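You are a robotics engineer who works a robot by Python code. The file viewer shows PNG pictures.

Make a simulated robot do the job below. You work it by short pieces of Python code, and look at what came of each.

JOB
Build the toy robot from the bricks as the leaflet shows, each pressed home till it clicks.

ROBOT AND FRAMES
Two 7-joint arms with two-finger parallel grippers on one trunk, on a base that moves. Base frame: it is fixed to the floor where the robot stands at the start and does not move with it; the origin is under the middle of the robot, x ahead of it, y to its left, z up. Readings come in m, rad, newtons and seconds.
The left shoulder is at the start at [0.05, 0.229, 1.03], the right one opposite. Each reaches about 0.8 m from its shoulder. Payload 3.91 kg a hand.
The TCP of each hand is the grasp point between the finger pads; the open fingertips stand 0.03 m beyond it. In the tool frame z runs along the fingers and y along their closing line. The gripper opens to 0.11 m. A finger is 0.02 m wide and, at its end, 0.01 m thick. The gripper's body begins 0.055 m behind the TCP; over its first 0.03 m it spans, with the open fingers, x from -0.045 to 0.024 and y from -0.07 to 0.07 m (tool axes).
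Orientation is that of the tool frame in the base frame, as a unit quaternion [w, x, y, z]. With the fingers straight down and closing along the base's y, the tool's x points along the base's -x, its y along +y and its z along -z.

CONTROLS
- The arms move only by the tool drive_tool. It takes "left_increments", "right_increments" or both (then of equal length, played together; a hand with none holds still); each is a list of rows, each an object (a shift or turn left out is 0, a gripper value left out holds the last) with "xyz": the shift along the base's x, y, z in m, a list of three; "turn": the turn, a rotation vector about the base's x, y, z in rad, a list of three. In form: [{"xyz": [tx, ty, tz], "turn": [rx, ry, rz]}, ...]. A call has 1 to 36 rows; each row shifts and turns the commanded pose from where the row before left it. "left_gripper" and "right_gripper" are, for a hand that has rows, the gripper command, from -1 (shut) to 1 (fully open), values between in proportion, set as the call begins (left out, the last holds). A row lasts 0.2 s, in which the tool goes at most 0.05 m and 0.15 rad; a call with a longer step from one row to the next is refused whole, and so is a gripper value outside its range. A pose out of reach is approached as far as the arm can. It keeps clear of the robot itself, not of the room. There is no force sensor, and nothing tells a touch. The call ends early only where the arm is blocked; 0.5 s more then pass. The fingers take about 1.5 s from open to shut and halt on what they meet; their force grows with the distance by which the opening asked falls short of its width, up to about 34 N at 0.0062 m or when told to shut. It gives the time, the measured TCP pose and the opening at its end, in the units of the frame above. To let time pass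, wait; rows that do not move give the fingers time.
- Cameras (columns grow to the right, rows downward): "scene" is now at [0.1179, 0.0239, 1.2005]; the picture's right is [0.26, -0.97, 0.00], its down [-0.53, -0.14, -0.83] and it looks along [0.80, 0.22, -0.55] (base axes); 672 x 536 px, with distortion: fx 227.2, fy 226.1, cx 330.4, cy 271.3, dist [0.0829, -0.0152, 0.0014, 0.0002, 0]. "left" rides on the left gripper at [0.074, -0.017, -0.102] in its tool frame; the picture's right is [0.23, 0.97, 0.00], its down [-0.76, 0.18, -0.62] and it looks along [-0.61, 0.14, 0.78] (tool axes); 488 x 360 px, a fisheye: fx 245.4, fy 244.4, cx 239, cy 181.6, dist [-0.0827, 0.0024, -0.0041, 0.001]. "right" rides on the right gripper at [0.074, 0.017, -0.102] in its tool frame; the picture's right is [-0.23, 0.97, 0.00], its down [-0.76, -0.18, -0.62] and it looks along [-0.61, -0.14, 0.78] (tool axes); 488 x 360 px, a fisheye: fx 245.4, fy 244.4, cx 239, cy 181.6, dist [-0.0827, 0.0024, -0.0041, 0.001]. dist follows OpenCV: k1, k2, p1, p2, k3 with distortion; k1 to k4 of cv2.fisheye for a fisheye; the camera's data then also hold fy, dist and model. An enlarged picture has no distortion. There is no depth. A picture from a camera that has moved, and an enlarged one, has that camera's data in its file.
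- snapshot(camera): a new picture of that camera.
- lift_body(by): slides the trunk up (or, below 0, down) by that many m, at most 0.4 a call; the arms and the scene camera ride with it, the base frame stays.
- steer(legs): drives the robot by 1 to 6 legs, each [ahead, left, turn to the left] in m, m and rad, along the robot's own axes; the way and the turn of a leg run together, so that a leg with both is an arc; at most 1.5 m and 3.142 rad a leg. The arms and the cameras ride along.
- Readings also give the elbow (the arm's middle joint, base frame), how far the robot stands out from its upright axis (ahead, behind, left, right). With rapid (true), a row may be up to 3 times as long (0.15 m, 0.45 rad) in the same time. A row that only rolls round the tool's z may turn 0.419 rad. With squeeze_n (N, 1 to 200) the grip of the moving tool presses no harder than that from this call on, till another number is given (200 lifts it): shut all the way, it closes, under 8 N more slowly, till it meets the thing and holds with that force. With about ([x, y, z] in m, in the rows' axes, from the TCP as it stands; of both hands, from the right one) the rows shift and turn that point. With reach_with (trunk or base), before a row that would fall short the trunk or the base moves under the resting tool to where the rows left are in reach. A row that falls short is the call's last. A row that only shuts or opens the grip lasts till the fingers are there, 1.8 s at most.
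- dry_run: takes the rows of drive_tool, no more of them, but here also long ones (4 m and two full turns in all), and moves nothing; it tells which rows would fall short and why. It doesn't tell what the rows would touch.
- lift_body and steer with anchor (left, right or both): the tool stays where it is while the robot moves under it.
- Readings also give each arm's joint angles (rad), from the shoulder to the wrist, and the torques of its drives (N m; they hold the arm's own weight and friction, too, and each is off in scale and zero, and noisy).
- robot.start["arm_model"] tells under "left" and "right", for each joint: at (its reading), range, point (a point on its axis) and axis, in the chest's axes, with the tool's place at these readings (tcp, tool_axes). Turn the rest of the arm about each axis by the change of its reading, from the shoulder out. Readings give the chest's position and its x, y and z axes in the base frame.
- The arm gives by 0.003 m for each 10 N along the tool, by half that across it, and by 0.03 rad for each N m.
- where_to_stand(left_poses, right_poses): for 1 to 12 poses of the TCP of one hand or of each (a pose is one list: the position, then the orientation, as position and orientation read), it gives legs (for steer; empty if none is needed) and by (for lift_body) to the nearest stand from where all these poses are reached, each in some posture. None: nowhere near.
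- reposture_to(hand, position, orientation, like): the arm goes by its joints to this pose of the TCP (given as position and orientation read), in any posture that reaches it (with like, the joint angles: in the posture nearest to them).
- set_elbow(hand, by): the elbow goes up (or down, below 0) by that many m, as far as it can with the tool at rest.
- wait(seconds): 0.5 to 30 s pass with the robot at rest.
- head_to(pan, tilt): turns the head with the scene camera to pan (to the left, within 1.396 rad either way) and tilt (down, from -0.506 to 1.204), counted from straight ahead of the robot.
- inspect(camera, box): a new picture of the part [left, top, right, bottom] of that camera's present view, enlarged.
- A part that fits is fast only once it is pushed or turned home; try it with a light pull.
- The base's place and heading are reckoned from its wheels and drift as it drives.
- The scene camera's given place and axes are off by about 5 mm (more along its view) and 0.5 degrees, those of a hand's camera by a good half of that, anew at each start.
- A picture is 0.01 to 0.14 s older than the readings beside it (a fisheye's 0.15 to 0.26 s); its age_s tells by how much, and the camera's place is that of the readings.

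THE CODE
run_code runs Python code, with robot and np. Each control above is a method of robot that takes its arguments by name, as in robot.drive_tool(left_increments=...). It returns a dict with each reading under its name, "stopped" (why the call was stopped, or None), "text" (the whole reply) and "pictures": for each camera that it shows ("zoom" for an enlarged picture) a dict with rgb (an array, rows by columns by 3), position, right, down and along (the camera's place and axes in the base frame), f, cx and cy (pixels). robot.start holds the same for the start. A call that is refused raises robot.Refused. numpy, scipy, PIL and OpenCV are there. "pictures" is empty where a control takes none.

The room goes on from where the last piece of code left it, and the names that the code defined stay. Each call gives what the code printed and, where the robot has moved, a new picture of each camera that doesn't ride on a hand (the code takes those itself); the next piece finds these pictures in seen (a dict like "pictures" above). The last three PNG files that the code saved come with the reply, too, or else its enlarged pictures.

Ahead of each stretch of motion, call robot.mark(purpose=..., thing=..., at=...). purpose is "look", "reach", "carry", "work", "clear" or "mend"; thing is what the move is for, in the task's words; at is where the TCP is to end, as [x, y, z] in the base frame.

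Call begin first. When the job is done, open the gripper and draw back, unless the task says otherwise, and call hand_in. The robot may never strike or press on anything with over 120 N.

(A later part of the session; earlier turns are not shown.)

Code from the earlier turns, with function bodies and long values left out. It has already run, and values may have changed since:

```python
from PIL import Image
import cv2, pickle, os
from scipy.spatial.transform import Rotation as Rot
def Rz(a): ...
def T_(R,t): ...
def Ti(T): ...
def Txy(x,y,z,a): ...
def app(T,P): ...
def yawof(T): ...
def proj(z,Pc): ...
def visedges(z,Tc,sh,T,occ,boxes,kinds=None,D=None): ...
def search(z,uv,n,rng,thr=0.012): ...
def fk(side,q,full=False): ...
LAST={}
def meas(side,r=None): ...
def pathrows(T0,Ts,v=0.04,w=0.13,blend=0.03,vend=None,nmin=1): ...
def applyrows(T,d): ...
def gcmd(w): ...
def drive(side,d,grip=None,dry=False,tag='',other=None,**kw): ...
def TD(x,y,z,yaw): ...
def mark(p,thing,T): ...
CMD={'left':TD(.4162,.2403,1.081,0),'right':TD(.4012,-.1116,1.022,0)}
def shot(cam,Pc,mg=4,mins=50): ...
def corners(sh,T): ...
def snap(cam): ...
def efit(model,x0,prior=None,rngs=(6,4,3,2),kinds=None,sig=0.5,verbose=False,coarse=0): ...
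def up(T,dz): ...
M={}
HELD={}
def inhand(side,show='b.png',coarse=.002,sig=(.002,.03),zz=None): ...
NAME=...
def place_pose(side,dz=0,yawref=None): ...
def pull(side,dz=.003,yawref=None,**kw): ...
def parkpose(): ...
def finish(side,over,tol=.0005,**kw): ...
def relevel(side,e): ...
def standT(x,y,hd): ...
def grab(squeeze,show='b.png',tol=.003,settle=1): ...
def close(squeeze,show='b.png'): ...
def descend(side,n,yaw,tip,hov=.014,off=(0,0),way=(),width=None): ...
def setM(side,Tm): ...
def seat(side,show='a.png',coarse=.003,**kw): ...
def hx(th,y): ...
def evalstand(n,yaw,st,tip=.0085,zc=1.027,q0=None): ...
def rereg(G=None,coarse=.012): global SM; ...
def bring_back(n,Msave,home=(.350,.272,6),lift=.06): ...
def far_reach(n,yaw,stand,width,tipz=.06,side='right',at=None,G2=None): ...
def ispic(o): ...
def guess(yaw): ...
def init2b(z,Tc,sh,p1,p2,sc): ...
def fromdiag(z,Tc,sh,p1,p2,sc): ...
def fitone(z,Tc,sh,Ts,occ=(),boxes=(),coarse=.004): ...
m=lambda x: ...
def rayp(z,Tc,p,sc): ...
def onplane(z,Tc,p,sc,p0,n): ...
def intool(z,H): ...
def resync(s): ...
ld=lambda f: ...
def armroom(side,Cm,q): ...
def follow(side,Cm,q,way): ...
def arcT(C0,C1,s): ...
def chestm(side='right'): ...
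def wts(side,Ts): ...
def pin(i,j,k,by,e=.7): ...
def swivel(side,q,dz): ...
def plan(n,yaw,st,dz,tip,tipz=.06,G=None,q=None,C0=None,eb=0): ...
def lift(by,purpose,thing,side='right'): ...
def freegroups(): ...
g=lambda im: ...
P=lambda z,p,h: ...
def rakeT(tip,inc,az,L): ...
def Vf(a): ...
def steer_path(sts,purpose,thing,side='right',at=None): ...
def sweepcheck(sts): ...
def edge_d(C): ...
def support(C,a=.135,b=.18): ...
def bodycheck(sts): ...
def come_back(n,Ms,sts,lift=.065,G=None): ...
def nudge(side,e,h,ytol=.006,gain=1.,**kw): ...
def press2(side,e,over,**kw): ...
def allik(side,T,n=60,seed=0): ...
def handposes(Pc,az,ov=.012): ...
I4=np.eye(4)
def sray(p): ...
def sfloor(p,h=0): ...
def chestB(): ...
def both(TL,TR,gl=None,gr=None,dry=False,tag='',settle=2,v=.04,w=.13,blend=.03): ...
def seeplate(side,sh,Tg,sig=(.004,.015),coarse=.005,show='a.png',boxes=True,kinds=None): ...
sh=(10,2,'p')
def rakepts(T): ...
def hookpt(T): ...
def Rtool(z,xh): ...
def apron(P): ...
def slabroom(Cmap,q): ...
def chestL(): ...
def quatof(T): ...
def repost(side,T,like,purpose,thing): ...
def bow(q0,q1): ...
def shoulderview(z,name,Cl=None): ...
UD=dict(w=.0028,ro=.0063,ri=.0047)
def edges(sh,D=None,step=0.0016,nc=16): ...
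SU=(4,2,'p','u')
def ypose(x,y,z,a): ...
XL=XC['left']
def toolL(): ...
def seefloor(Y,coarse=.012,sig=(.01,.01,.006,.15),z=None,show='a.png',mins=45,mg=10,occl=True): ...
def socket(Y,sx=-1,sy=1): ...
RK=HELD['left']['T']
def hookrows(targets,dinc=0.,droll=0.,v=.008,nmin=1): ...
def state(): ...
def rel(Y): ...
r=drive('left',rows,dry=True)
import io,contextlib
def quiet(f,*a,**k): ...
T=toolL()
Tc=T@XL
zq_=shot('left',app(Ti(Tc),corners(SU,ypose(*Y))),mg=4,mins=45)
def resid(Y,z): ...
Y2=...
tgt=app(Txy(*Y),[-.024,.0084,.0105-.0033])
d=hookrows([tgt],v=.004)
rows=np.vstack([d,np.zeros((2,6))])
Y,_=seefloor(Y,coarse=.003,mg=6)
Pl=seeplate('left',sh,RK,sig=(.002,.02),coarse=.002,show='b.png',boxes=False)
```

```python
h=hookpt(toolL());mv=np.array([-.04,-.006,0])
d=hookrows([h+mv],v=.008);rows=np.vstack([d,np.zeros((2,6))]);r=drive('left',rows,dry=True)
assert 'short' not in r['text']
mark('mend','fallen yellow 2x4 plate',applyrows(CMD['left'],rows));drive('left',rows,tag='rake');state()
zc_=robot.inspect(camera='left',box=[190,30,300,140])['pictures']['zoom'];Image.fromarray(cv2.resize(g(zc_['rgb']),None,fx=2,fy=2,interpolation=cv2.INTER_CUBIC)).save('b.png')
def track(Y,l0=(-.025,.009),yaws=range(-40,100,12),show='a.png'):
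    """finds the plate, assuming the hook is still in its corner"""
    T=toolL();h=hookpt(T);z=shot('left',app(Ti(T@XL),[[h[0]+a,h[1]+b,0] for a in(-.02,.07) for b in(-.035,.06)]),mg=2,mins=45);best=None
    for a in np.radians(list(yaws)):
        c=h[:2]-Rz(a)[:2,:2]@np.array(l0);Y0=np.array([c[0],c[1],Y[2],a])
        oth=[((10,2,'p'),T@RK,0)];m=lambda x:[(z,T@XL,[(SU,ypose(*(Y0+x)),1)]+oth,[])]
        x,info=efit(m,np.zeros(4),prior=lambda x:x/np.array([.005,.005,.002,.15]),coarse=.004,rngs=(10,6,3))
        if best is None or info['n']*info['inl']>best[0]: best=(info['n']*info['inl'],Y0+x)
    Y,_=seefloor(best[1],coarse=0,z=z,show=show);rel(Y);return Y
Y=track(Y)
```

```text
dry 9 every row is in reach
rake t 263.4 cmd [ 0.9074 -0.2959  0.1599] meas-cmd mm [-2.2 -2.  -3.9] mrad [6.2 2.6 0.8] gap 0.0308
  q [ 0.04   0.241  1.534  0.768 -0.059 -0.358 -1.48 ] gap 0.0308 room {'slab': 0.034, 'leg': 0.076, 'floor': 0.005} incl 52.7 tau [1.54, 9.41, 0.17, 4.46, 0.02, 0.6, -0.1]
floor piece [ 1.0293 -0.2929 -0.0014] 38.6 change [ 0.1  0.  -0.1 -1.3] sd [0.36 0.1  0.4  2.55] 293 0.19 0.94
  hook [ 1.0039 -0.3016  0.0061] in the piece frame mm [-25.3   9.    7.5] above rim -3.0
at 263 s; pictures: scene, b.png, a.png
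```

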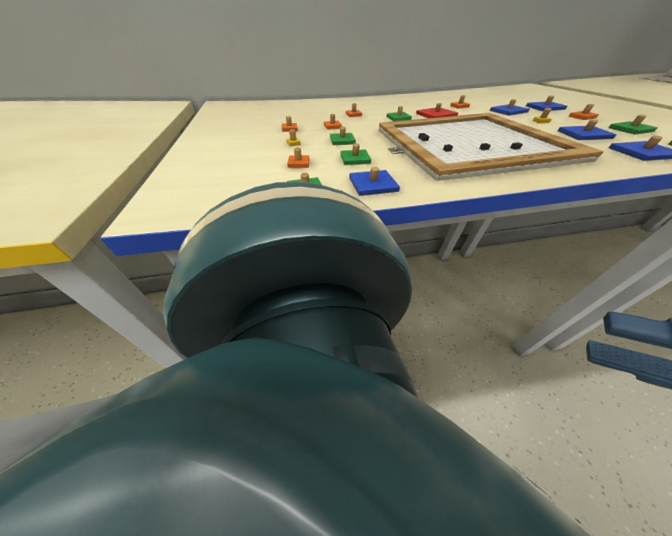

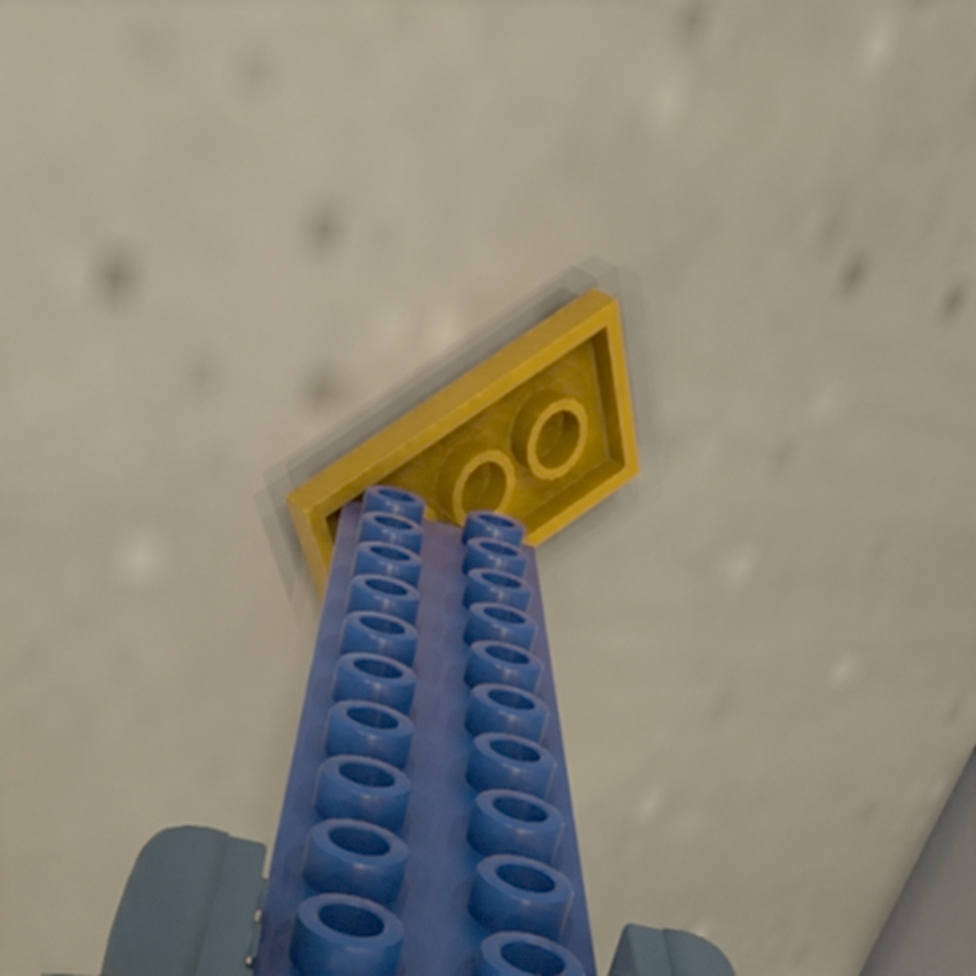

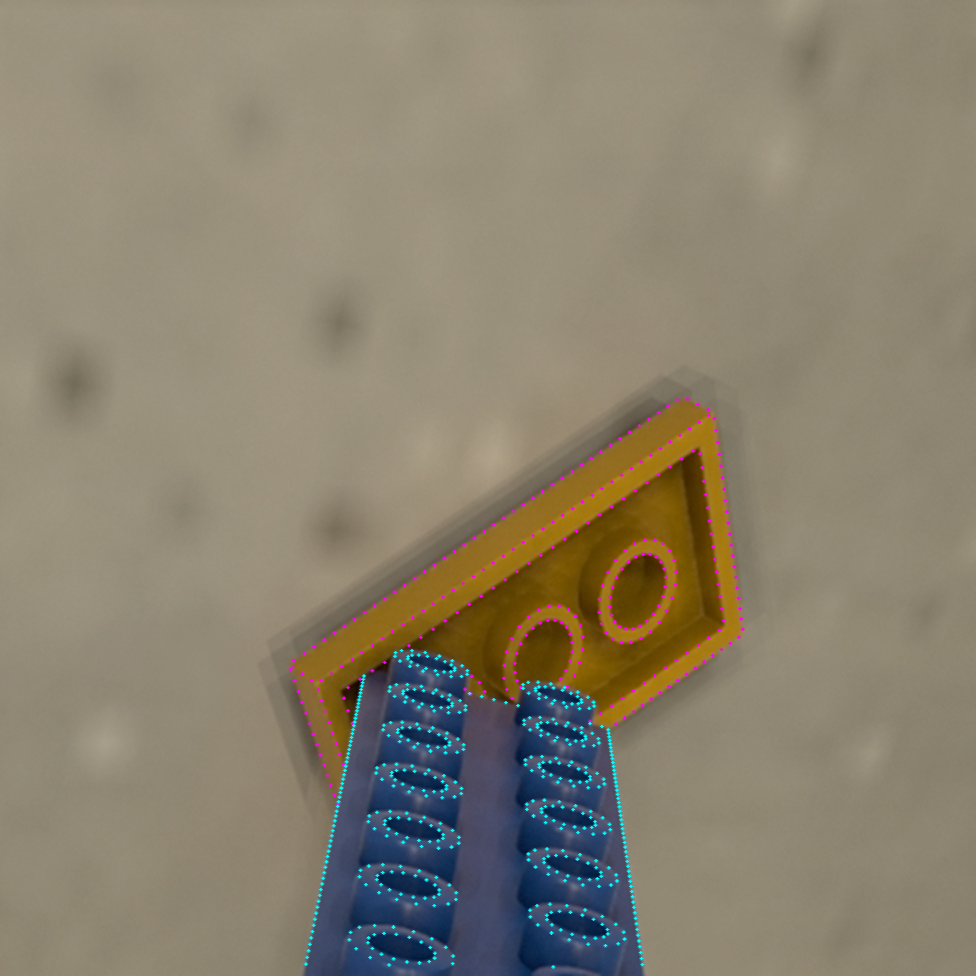

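```python
Cl=chestL();hd=np.degrees(yawof(Cl))
steer_path([(Cl[0,3]-.15,Cl[1,3]-.028,hd)],'mend','fallen yellow 2x4 plate',side='left');state()
l_=snap('left');Image.fromarray(cv2.resize(g(l_['rgb']),None,fx=2.6,fy=2.6,interpolation=cv2.INTER_CUBIC)).save('b.png')
Y=track(Y,yaws=range(0,60,12))
```

```text
steer t 265.5 legs [[0.016, -0.152, 0.0]] chest [0.0695, -0.3042, 0.7812] -85.08 stopped None [array([-0.8, -1.1, -3.7]), array([-0.6, -0.1, -1.1])] gaps 0.0308 0.0307
  q [ 0.04   0.241  1.534  0.768 -0.059 -0.36  -1.48 ] gap 0.0308 room {'slab': 0.179, 'leg': 0.045, 'floor': 0.006} incl 52.6 tau [1.06, 9.42, 0.13, 4.68, 0.05, 0.57, -0.11]
floor piece [ 0.8821 -0.3264 -0.0017] 25.4 change [ 0.  -0.  -0.   0.1] sd [0.38 0.11 0.41 2.45] 272 0.21 0.95
  hook [ 0.8545 -0.3295  0.0064] in the piece frame mm [-26.2   9.1   8.1] above rim -2.4
at 266 s; pictures: scene, b.png, a.png
```

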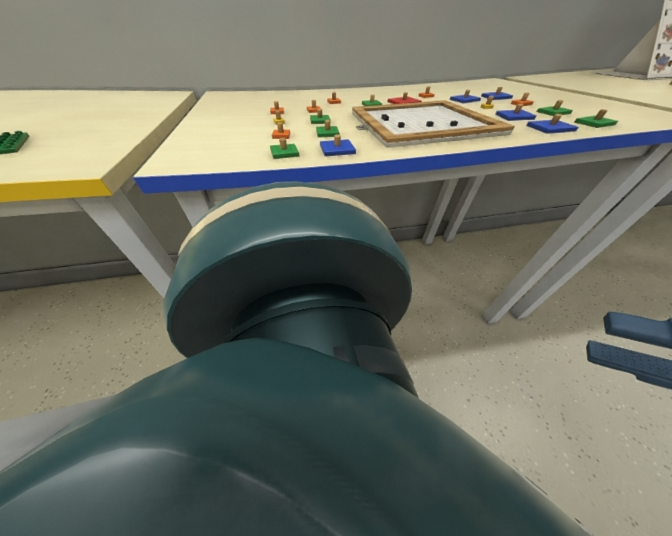

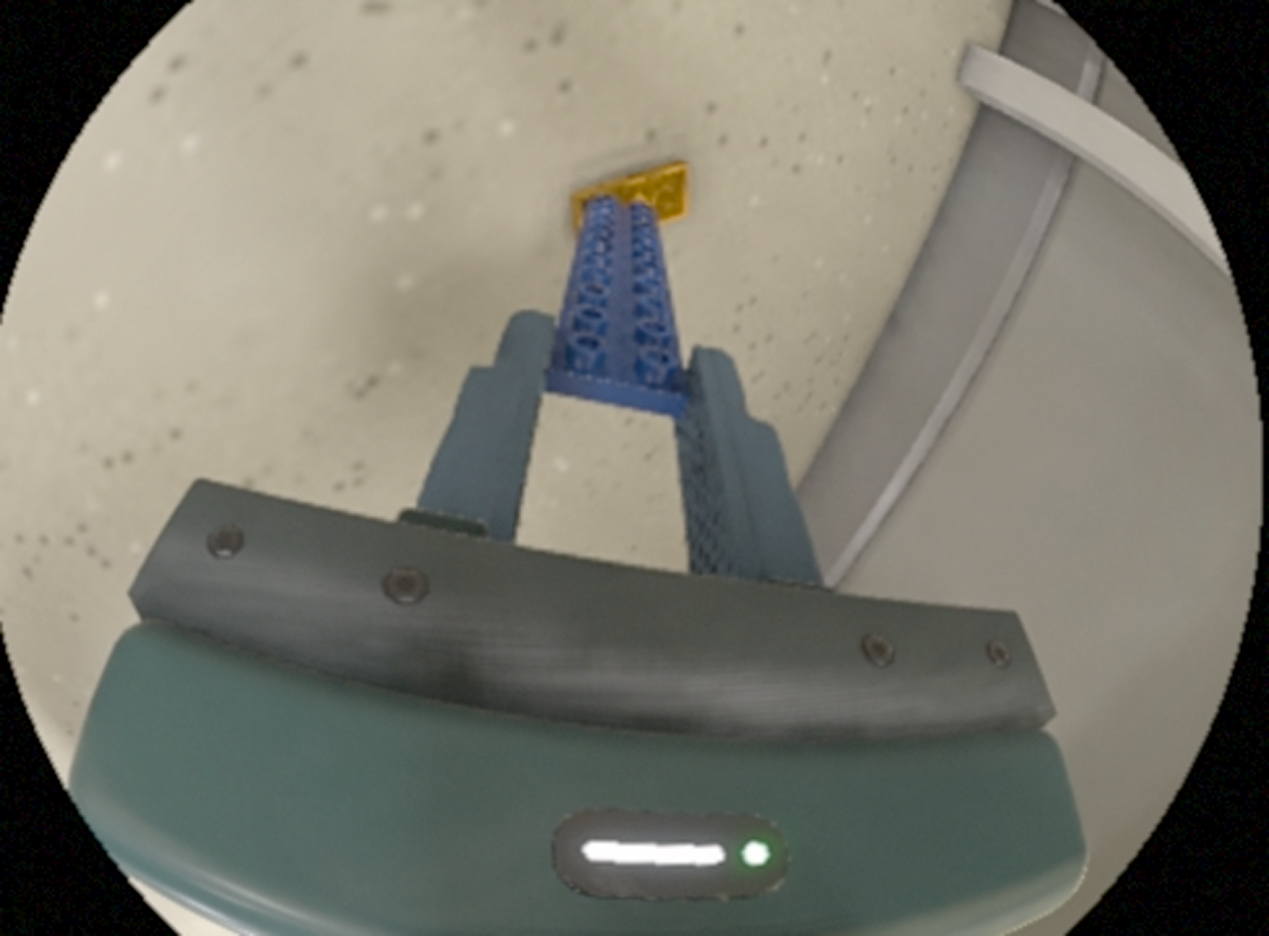

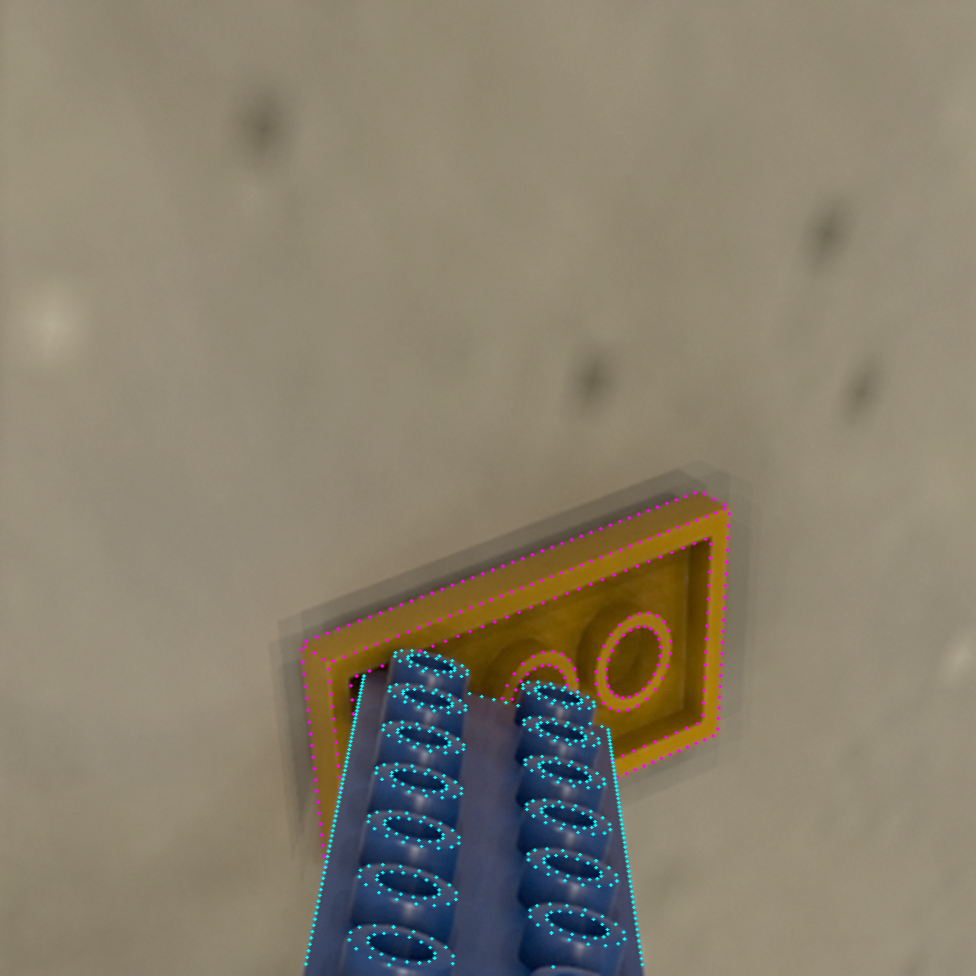

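```python
Cl=chestL();hd=np.degrees(yawof(Cl));st=(Cl[0,3]-.28,Cl[1,3]-.06,hd);N=standT(*st);N[2,3]=Cl[2,3];q=np.array(LAST['left_joint angles'])
rs=[slabroom(arcT(Cl,N,s_),q) for s_ in np.linspace(0,1,21)];print({k:min(r[k] for r in rs) for k in rs[0]})
assert min(r['leg'] for r in rs)>.03
steer_path([st],'mend','fallen yellow 2x4 plate',side='left');state()
l_=snap('left');Image.fromarray(cv2.resize(g(l_['rgb']),None,fx=2.6,fy=2.6,interpolation=cv2.INTER_CUBIC)).save('b.png')
Y=track(Y,yaws=range(10,50,12))
```

```text
{'slab': 0.179, 'leg': 0.045, 'floor': 0.006}
steer t 268.7 legs [[0.038, -0.284, 0.0]] chest [-0.2109, -0.3654, 0.7806] -85.2 stopped None [array([-2.1, -1.9, -2.9]), array([ 0.4,  0.7, -0.1])] gaps 0.0308 0.0307
  q [ 0.04   0.241  1.534  0.768 -0.059 -0.358 -1.48 ] gap 0.0308 room {'slab': 0.414, 'leg': 0.179, 'floor': 0.005} incl 52.6 tau [1.1, 9.47, 0.12, 4.66, 0.05, 0.65, -0.12]
floor piece [ 0.5993 -0.3863 -0.001 ] 29.5 change [-0.   0.   0.  -0.1] sd [0.38 0.1  0.41 2.55] 278 0.2 0.92
  hook [ 0.5721 -0.391   0.0072] in the piece frame mm [-26.    9.3   8.2] above rim -2.3
at 269 s; pictures: scene, b.png, a.png
```

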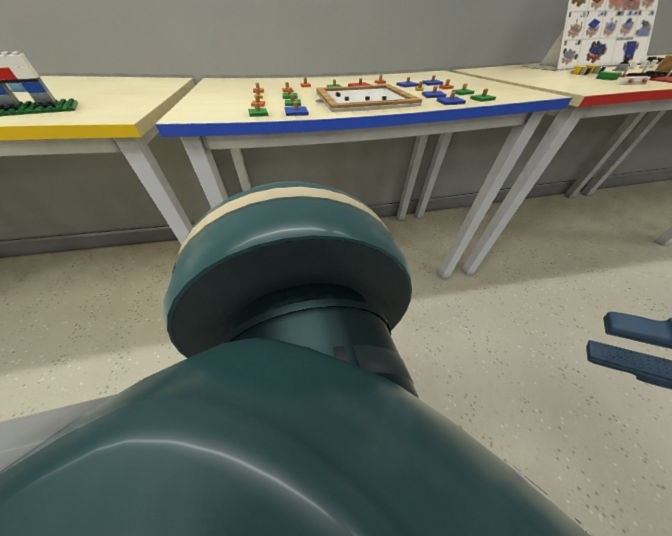

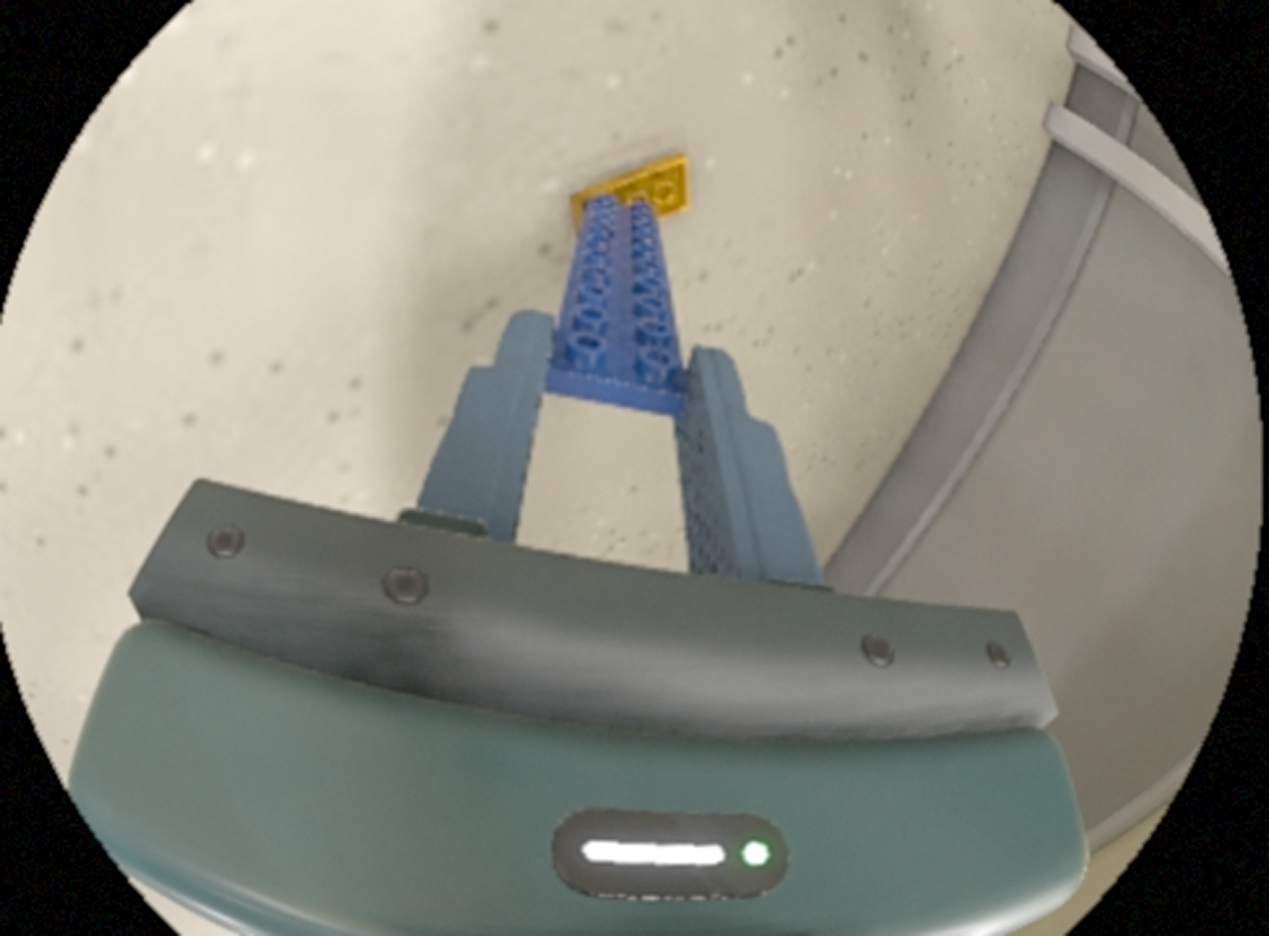

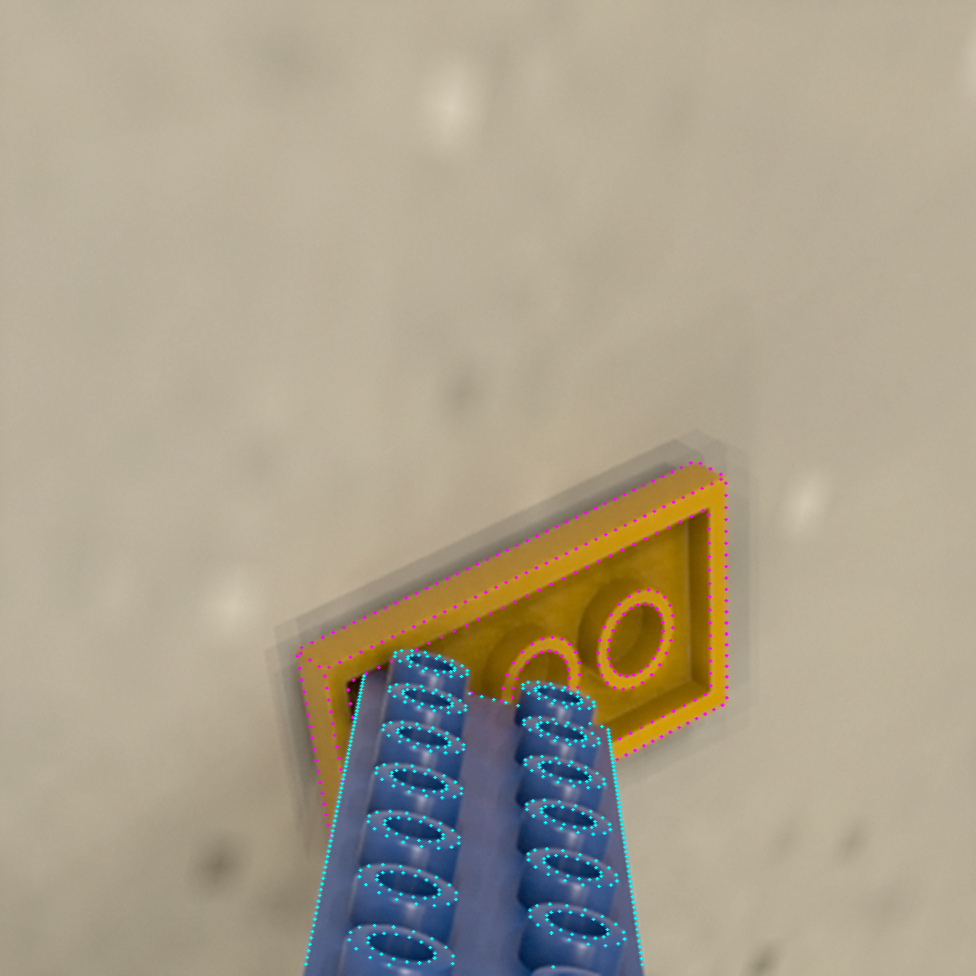

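```python
Yfloor=Y.copy()
C=chestB();TRh,TLh=handposes((.40,0,-.13),np.radians(80));qL=np.array(LAST['left_joint angles']);qR=np.array(LAST['right_joint angles'])
Tnow=Ti(C)@CMD['left'];T1=up(Tnow,.04);T1[:3,3]+=[0,.002,0]
mids=[fk('left',np.array(q_)) for q_ in([.2,.35,.7,.95,-.05,-.15,-1.55],[.5,.6,-.3,1.25,-.05,.1,-1.65],[.9,.9,-1.2,1.55,-.1,.55,-1.75])]
wayL=[T1]+mids+[up(TLh,-.0)]
qs,w=follow('left',I4,qL,wayL);rs=[slabroom(chestL(),q) for q in qs];print(w,np.round(qs[-1],2),{k:min(r[k] for r in rs) for k in rs[0]})
print(np.round([hookpt(fk('left',q)) for q in qs[::4]],2).tolist())
wayR=[up(TRh,.05)];q2,w2=follow('right',I4,qR,wayR);print(w2,np.round(q2[-1],2))
dl=pathrows(CMD['left'],[C@T for T in wayL],v=.045,w=.145,blend=.04);print(len(dl))
```

```text
7.846801636627112e-06 [ 0.94  0.94 -1.14  1.74 -0.34  1.02 -1.61] {'slab': 0.25, 'leg': 0.174, 'floor': 0.015}
[[0.09, 0.78, -0.76], [0.15, 0.79, -0.7], [0.24, 0.8, -0.66], [0.33, 0.81, -0.62], [0.43, 0.81, -0.58], [0.52, 0.8, -0.53], [0.59, 0.75, -0.47], [0.65, 0.69, -0.41], [0.71, 0.61, -0.35], [0.76, 0.54, -0.29], [0.81, 0.46, -0.23], [0.85, 0.37, -0.18], [0.81, 0.25, -0.17], [0.75, 0.14, -0.17], [0.68, 0.03, -0.18], [0.56, -0.05, -0.17], [0.43, -0.07, -0.14]]
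2.447905929105568e-06 [ 1.83  0.25 -1.4   1.65 -1.3   1.78  0.05]
33
at 269 s; pictures: none, as the robot has not moved
```

```python
d0=np.array([[0,0,.006,0,0,0]]);d0[0,:3]+=M['left'][:3,:3]@np.array([.001,0,0])
dl=np.vstack([d0,pathrows(applyrows(CMD['left'],d0),[C@T for T in wayL],v=.046,w=.147,blend=.04),np.zeros((2,6))])
dr=pathrows(CMD['right'],[C@T for T in wayR],v=.03,w=.1);dr=np.vstack([dr,np.zeros((len(dl)-len(dr),6))]);print(len(dl),np.linalg.norm(dl[:,3:],axis=1).max())
r=drive('left',dl,other=dr,dry=True);assert 'short' not in r['text']
mark('mend','blue 2x10 plate, handed back to the right hand',C@TLh)
drive('left',dl,other=dr,tag='rake back');print(LAST['left_joint angles'],LAST['right_finger_gap'],np.round((meas('right')[:3,3]-CMD['right'][:3,3])*1e3,1))
Pl=seeplate('left',sh,RK,sig=(.002,.02),coarse=.002,show='b.png');HELD['left']['T']=Pl
Pr=seeplate('right',sh,Ti(meas('right'))@meas('left')@Pl,show='a.png');print(np.round(Pr,4))
```

```text
35 0.14666774420362336
dry 35 left hand would fall short: row 1, 2, 3, 4, 5, 6, 7, 8, 9, 10, 11, 12, 13, 14, 15, 16, 17, 18, 19, 20, 21, 22, 23, 24, 25, 26, 27, 28, 29, 30, 31, 32, 33 (row 1: the arm would meet the robot's body; short by 0.005 m and 0.0 rad; another posture of the arm reaches the last pose; with reach_with the robot looks for a place from which the rows are in reach)
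Traceback (most recent call last):
  File "code153", line 4, in <module>
    r=drive('left',dl,other=dr,dry=True);assert 'short' not in r['text']
                                                ^^^^^^^^^^^^^^^^^^^^^^^^
AssertionError
at 269 s; pictures: scene
```

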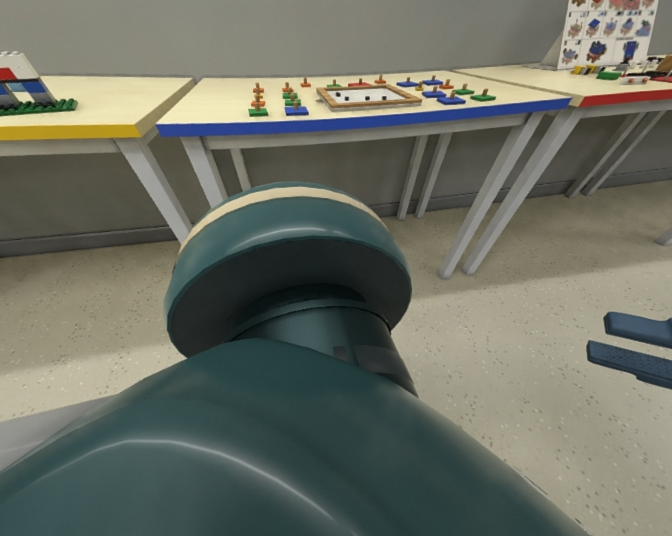

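```python
def jway(qs):
    """tool poses (base frame) for these joint sets, shifted so that the way starts at the commanded pose"""
    return [C@fk('left',np.array(q_)) for q_ in qs]
off=CMD['left']@Ti(C@fk('left',qL))
first=[off@C@fk('left',qL+np.array([0,.035,0,-.02,0,.01,0]))]
for nm,way in(('a',first),('b',first+jway([[.12,.4,1.2,.72,-.05,-.25,-1.52]])),('c',first+jway([[.12,.42,1.2,.72,-.05,-.25,-1.52],[.35,.6,.3,.85,-.05,-.1,-1.6],[.65,.8,-.7,1.2,-.05,.15,-1.68],[.95,.95,-1.3,1.55,-.1,.6,-1.77]])+[C@TLh])):
    d=pathrows(CMD['left'],way,v=.046,w=.147,blend=.03);print(nm,end=' ');drive('left',d,dry=True)
print(hookpt(Ti(C)@first[0])-hookpt(Ti(C)@CMD['left']))
print('with right rows:');drive('left',np.zeros((3,6)),other=dr[:3],dry=True)
```

```text
a dry 1 every row is in reach
b dry 5 every row is in reach
c dry 33 every row is in reach
[-0.0006  0.0204  0.0125]
with right rows:
dry 3 every row is in reach
at 269 s; pictures: scene
```

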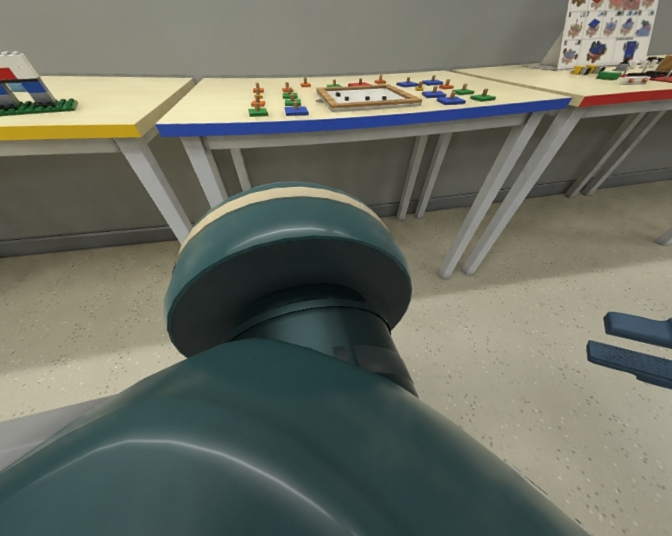

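```python
first=off@C@fk('left',qL+np.array([0,.012,0,0,0,0,0]));d0=pathrows(CMD['left'],[first],v=1,w=1)
way=[off@C@fk('left',qL+np.array([0,.05,0,0,0,0,0]))]+jway([[.12,.42,1.2,.72,-.05,-.25,-1.52],[.35,.6,.3,.85,-.05,-.1,-1.6],[.65,.8,-.7,1.2,-.05,.15,-1.68],[.95,.95,-1.3,1.55,-.1,.6,-1.77]])+[C@TLh]
qs,w=follow('left',I4,qL,[Ti(C)@T for T in way]);rs=[slabroom(chestL(),q) for q in qs];print(w,np.round(qs[-1],2),{k:min(r[k] for r in rs) for k in rs[0]});print(np.round([hookpt(fk('left',q)) for q in qs[::4]+qs[-1:]],2).tolist())
dl=np.vstack([d0,pathrows(applyrows(CMD['left'],d0),way,v=.046,w=.147,blend=.03),np.zeros((2,6))])
dr=pathrows(CMD['right'],[C@T for T in wayR],v=.03,w=.1);dr=np.vstack([dr,np.zeros((len(dl)-len(dr),6))]);print(len(dl),np.linalg.norm(dl[:,3:],axis=1).max())
r=drive('left',dl,other=dr,dry=True);assert 'short' not in r['text'] and min(r['slab'] for r in rs)>.05
mark('mend','blue 2x10 plate, handed back to the right hand',C@TLh)
drive('left',dl,other=dr,tag='rake back');print(LAST['left_joint angles'],LAST['right_finger_gap'],np.round((meas('right')[:3,3]-CMD['right'][:3,3])*1e3,1))
Pl=seeplate('left',sh,RK,sig=(.002,.02),coarse=.002,show='b.png');HELD['left']['T']=Pl
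Pr=seeplate('right',sh,Ti(meas('right'))@meas('left')@Pl,show='a.png');print(np.round(Pr,4))
```

```text
1.4384348213010235e-05 [ 1.01  0.96 -1.23  1.74 -0.29  1.   -1.66] {'slab': 0.195, 'leg': 0.111, 'floor': 0.013}
[[0.09, 0.79, -0.77], [0.14, 0.84, -0.71], [0.22, 0.88, -0.67], [0.31, 0.89, -0.62], [0.4, 0.87, -0.56], [0.48, 0.86, -0.51], [0.57, 0.83, -0.45], [0.66, 0.8, -0.4], [0.71, 0.72, -0.36], [0.76, 0.62, -0.32], [0.8, 0.52, -0.29], [0.83, 0.41, -0.26], [0.84, 0.3, -0.23], [0.78, 0.19, -0.22], [0.7, 0.09, -0.22], [0.6, -0.01, -0.21], [0.49, -0.06, -0.17], [0.39, -0.08, -0.13], [0.39, -0.08, -0.13]]
36 0.14254610420305677
dry 36 every row is in reach
rake back t 275.9 cmd [-0.0798 -0.7729  0.6537] meas-cmd mm [-1.9 -0.7 -3.9] mrad [-8.6  6.2 -3.9] gap 0.0308
[0.956, 0.942, -1.175, 1.737, -0.321, 1.012, -1.646] 0.0307 [-1.3  0.3  1. ]
seeplate change [ 0.16  0.06 -0.02  1.63  0.29  0.78] sd [0.27 0.03 0.09 1.99 0.66 0.52] 921 0.35 0.94
seeplate change [-1.97  0.58 -0.35 -2.92  4.45  5.81] sd [0.06 0.06 0.18 6.77 2.75 0.8 ] 977 0.17 0.96
[[-0.9999 -0.011  -0.002   0.0025]
 [-0.011   0.9999 -0.0104  0.0016]
 [ 0.0021 -0.0104 -0.9999  0.0939]
 [ 0.      0.      0.      1.    ]]
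at 276 s; pictures: scene, b.png, a.png
```

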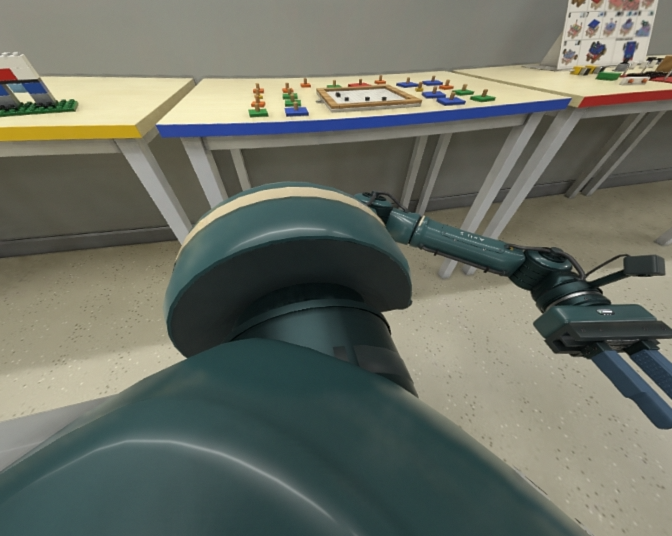

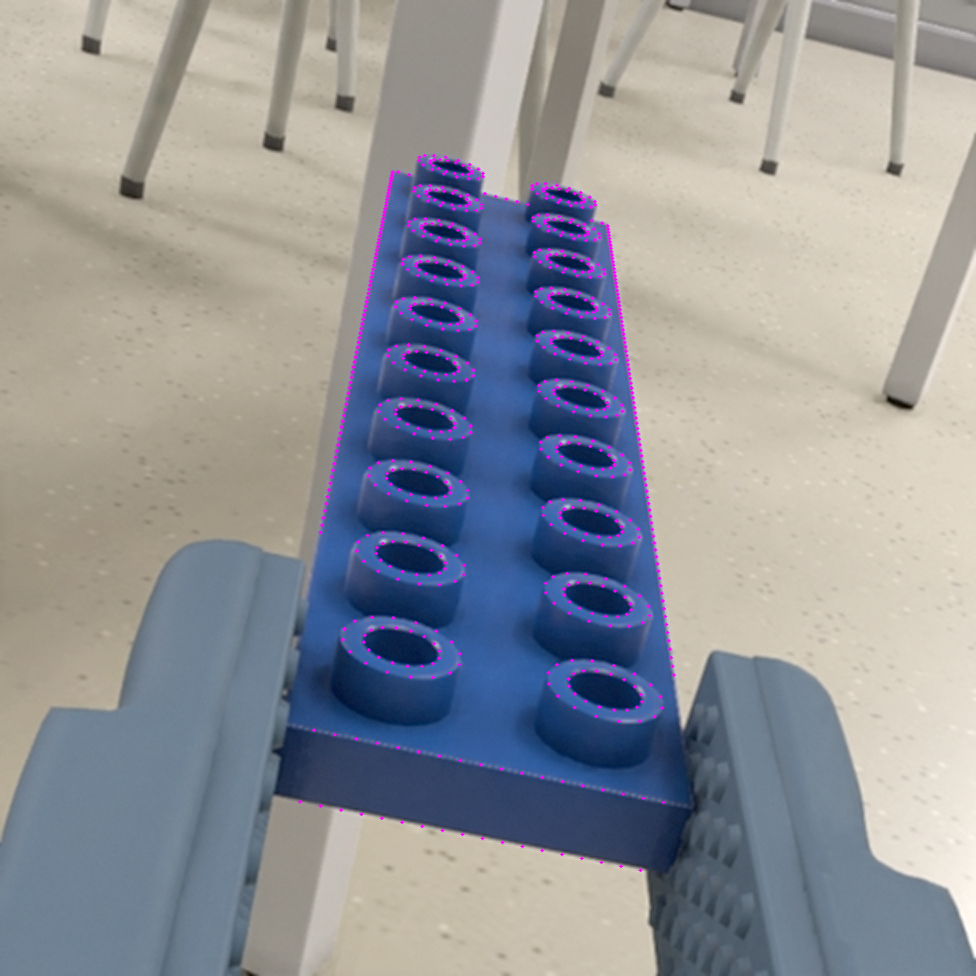

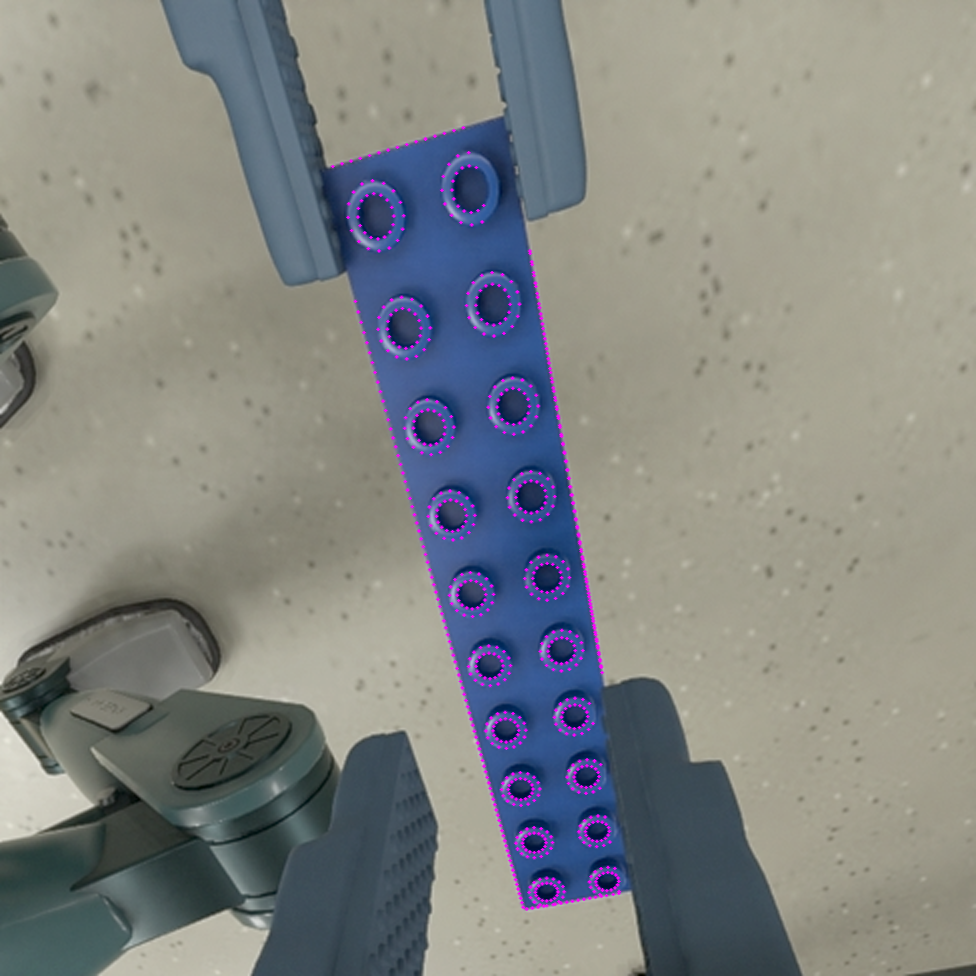

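```python
wantR=T_(np.diag([-1.,1,-1]),[0,0,.0372])
def servo(side,P,want,back,v=.02,rot=True,tag='',sh_=None):
    """moves the tool so that the piece seen at P comes to 'want', 'back' farther along the tool's z"""
    W=Txy(0,0,back,0)@want;D=P@Ti(W)
    if not rot: D=T_(np.eye(3),P[:3,3]-W[:3,3])
    old=CMD[side].copy();Tn=old@D;d=pathrows(old,[Tn@Txy(0,0,-.002,0)],v=v)
    drive(side,np.vstack([d,np.r_[Tn[:3,2]*.002,0,0,0],np.zeros((2,6))]),tag=tag);return Ti(D)@P
mark('reach',NAME['b210'],CMD['right']@Pr@Ti(wantR))
Pr=servo('right',Pr,wantR,.008,tag='above the studs');Pr=seeplate('right',sh,Pr,sig=(.002,.01),coarse=.003);print(np.round(Pr,4))
Pr=servo('right',Pr,wantR,0,v=.006,rot=False,tag='beside the studs');Pr=seeplate('right',sh,Pr,sig=(.002,.01),coarse=.003);print(np.round(Pr,4))
```

```text
above the studs t 277.4 cmd [-0.1751 -0.7653  0.6902] meas-cmd mm [-0.9  0.1  0.7] mrad [6.8 7.2 1.7] gap 0.0307
seeplate change [-0.05 -1.19  1.03 -0.37  3.7   4.76] sd [0.06 0.07 0.13 5.95 2.68 0.93] 840 0.21 0.95
[[-1.      0.0048 -0.0037  0.0001]
 [ 0.0048  1.      0.0004 -0.0012]
 [ 0.0037  0.0004 -1.      0.0442]
 [ 0.      0.      0.      1.    ]]
beside the studs t 278.3 cmd [-0.1749 -0.7642  0.6833] meas-cmd mm [-1.6 -0.6  0.5] mrad [6.8 7.3 3.7] gap 0.0307
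seeplate change [ 0.12 -0.07 -0.8  -1.32  0.42 -0.75] sd [0.06 0.07 0.13 5.98 2.88 1.03] 786 0.2 0.95
[[-1.      0.004  -0.0041 -0.0001]
 [ 0.004   1.      0.0017 -0.0001]
 [ 0.0041  0.0017 -1.      0.038 ]
 [ 0.      0.      0.      1.    ]]
at 278 s; pictures: scene, a.png
```

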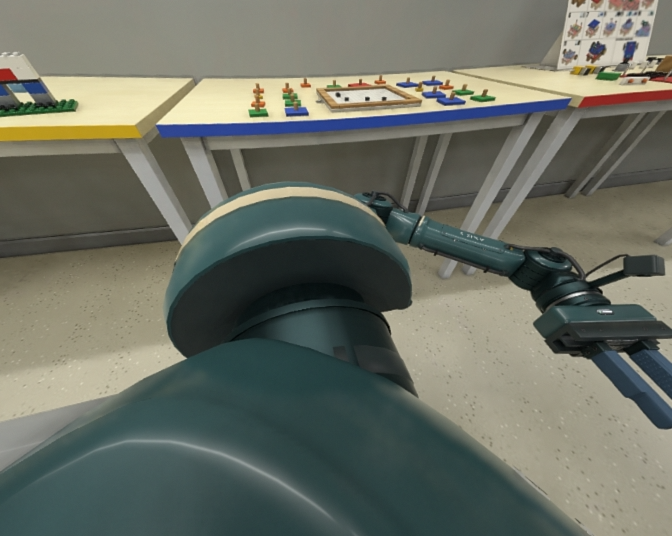

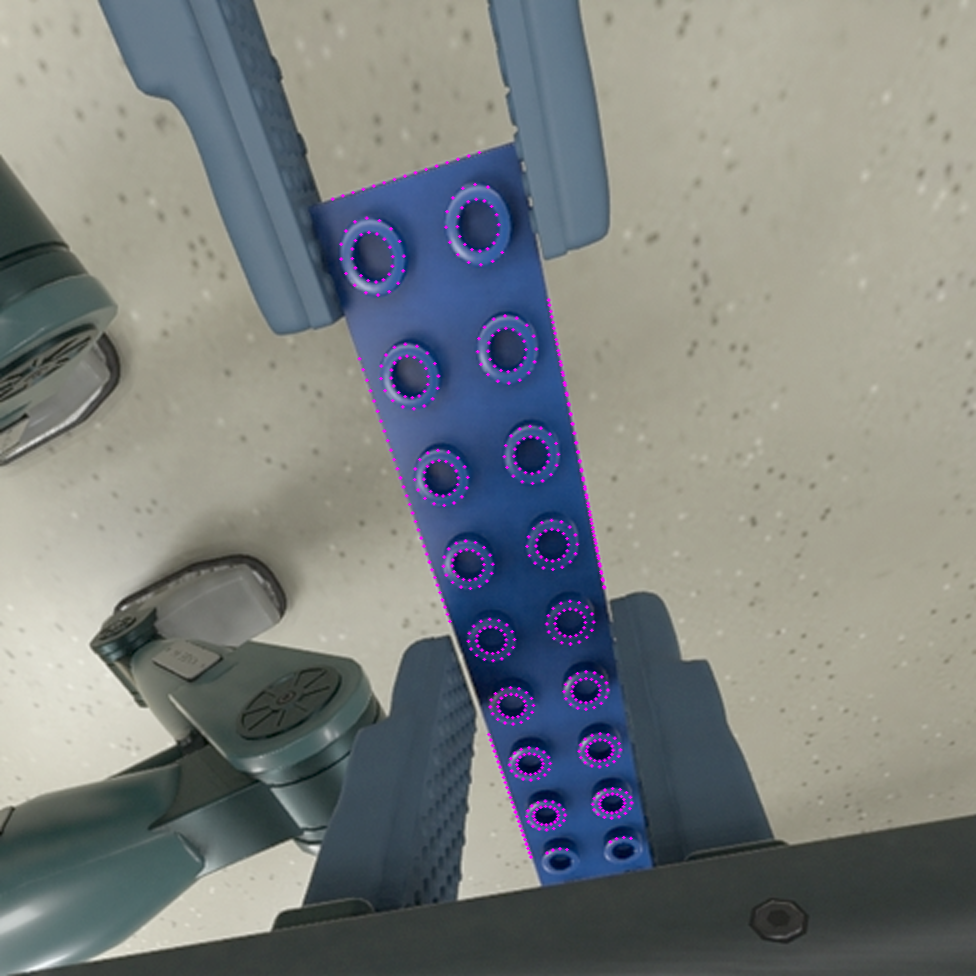

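```python
drive('right',np.array([[0,0,-.001,0,0,0],[0]*6,[0]*6],float),tag='trim')
Pr=seeplate('right',sh,Txy(0,0,-.001,0)@Pr,sig=(.002,.01),coarse=.002,show=None);print(np.round(Pr[:3,3],4))
assert .0364<Pr[2,3]<.0379
r=drive('right',np.zeros((1,6)),grip=-1,squeeze_n=22,tag='right close');assert .0235<r['right_finger_gap']<.0262
mark('clear',NAME['b210'],CMD['left']@Txy(0,0,-.04,0))
r=drive('left',np.zeros((1,6)),grip=gcmd(.078),tag='left open');print(r['right_finger_gap'])
HELD['right']=dict(n='b210',T=Pr);del HELD['left'];inhand('right')
```

```text
trim t 279.0 cmd [-0.1749 -0.7642  0.6823] meas-cmd mm [-2.4 -1.4  1.1] mrad [6.8 7.3 3.7] gap 0.0307
seeplate change [ 0.09 -0.12 -0.28  0.23 -0.23  0.26] sd [0.06 0.07 0.13 5.98 2.91 1.04] 783 0.2 0.96
[-0.0002 -0.0002  0.0373]
right close t 279.8 cmd [-0.1749 -0.7642  0.6823] meas-cmd mm [-1.9 -1.5  1.3] mrad [6.8 7.3 3.7] gap 0.0246
left open t 280.8 cmd [-0.0798 -0.7729  0.6537] meas-cmd mm [-1.7 -1.  -4. ] mrad [-7.2  6.1  3.1] gap 0.0783
0.0246
inhand: bottom centre in tool mm [-0.51 -0.14 37.29] mrad [ 5.3  5.8 -4.4] change [ 0.3   0.05 -0.01 -3.79  1.9   0.13] sd [0.05 0.08 0.12 6.96 2.91 0.97] 743 0.18 0.94
at 281 s; pictures: scene, b.png
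```

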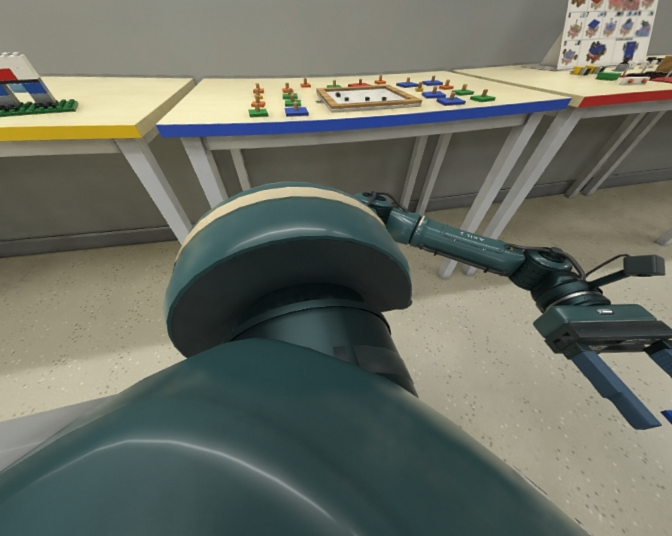

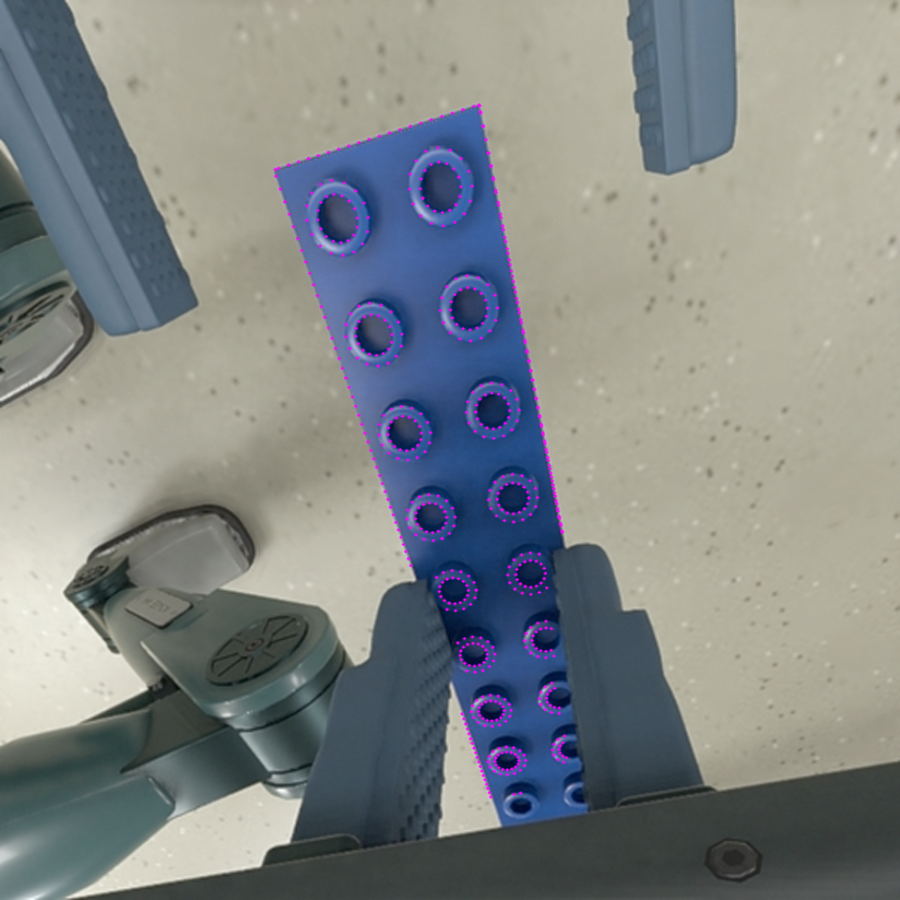

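```python
C=chestB();Cl=chestL();hd=yawof(Cl);qL=np.array(LAST['left_joint angles']);Tn=Ti(C)@CMD['left']
pr=np.array([.10,.43]);Hrob=TD(pr[0],pr[1],.045+.03-.78,Yfloor[3]+np.pi/2-hd)
for mid in([.75,.75,-1.0,1.3,-.3,.3,-1.8],[.55,.65,-.8,1.2,-.6,.2,-1.9]):
    way=[up(Tn@Txy(0,0,-.05,0),-.02),fk('left',np.array(mid)),up(Hrob,.03),Hrob];qs,w=follow('left',I4,qL,way)
    st=np.r_[Yfloor[:2]-Rz(hd)[:2,:2]@pr,np.degrees(hd)];N=standT(*st);N[2,3]=Cl[2,3]
    q2,w2=follow('left',I4,qs[-1],[up(Hrob,-.0415)])
    print(round(w,4),np.round(qs[-1],2),np.round(q2[-1],2),w2,'stand',st,slabroom(N,qs[-1]),slabroom(N,q2[-1]),np.round(fk('left',qs[-1],True)[1][3],3))
    d=pathrows(CMD['left'],[C@T for T in way],v=.046,w=.145,blend=.04);drive('left',np.vstack([d,[0,0,-.0415,0,0,0]]),dry=True)
```

```text
0.0 [ 0.11  0.86 -1.59  1.    0.59 -0.16 -1.7 ] [ 0.23  0.62 -2.03  0.61  0.86  0.06 -1.61] 1.5128998833670467e-05 stand [  0.1629  -0.3195 -85.6123] {'slab': 0.03, 'leg': 0.118, 'floor': -0.103} {'slab': 0.068, 'leg': 0.134, 'floor': -0.145} [ 0.073  0.451 -0.216]
dry 26 every row is in reach
0.0 [ 0.01  0.86 -1.41  1.    0.75 -0.2  -1.98] [ 0.27  0.6  -2.18  0.61  1.23  0.1  -1.87] 1.547376225830295e-05 stand [  0.1629  -0.3195 -85.6123] {'slab': 0.032, 'leg': 0.103, 'floor': -0.103} {'slab': 0.069, 'leg': 0.134, 'floor': -0.145} [ 0.056  0.45  -0.218]
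dry 26 every row is in reach
at 281 s; pictures: scene
```

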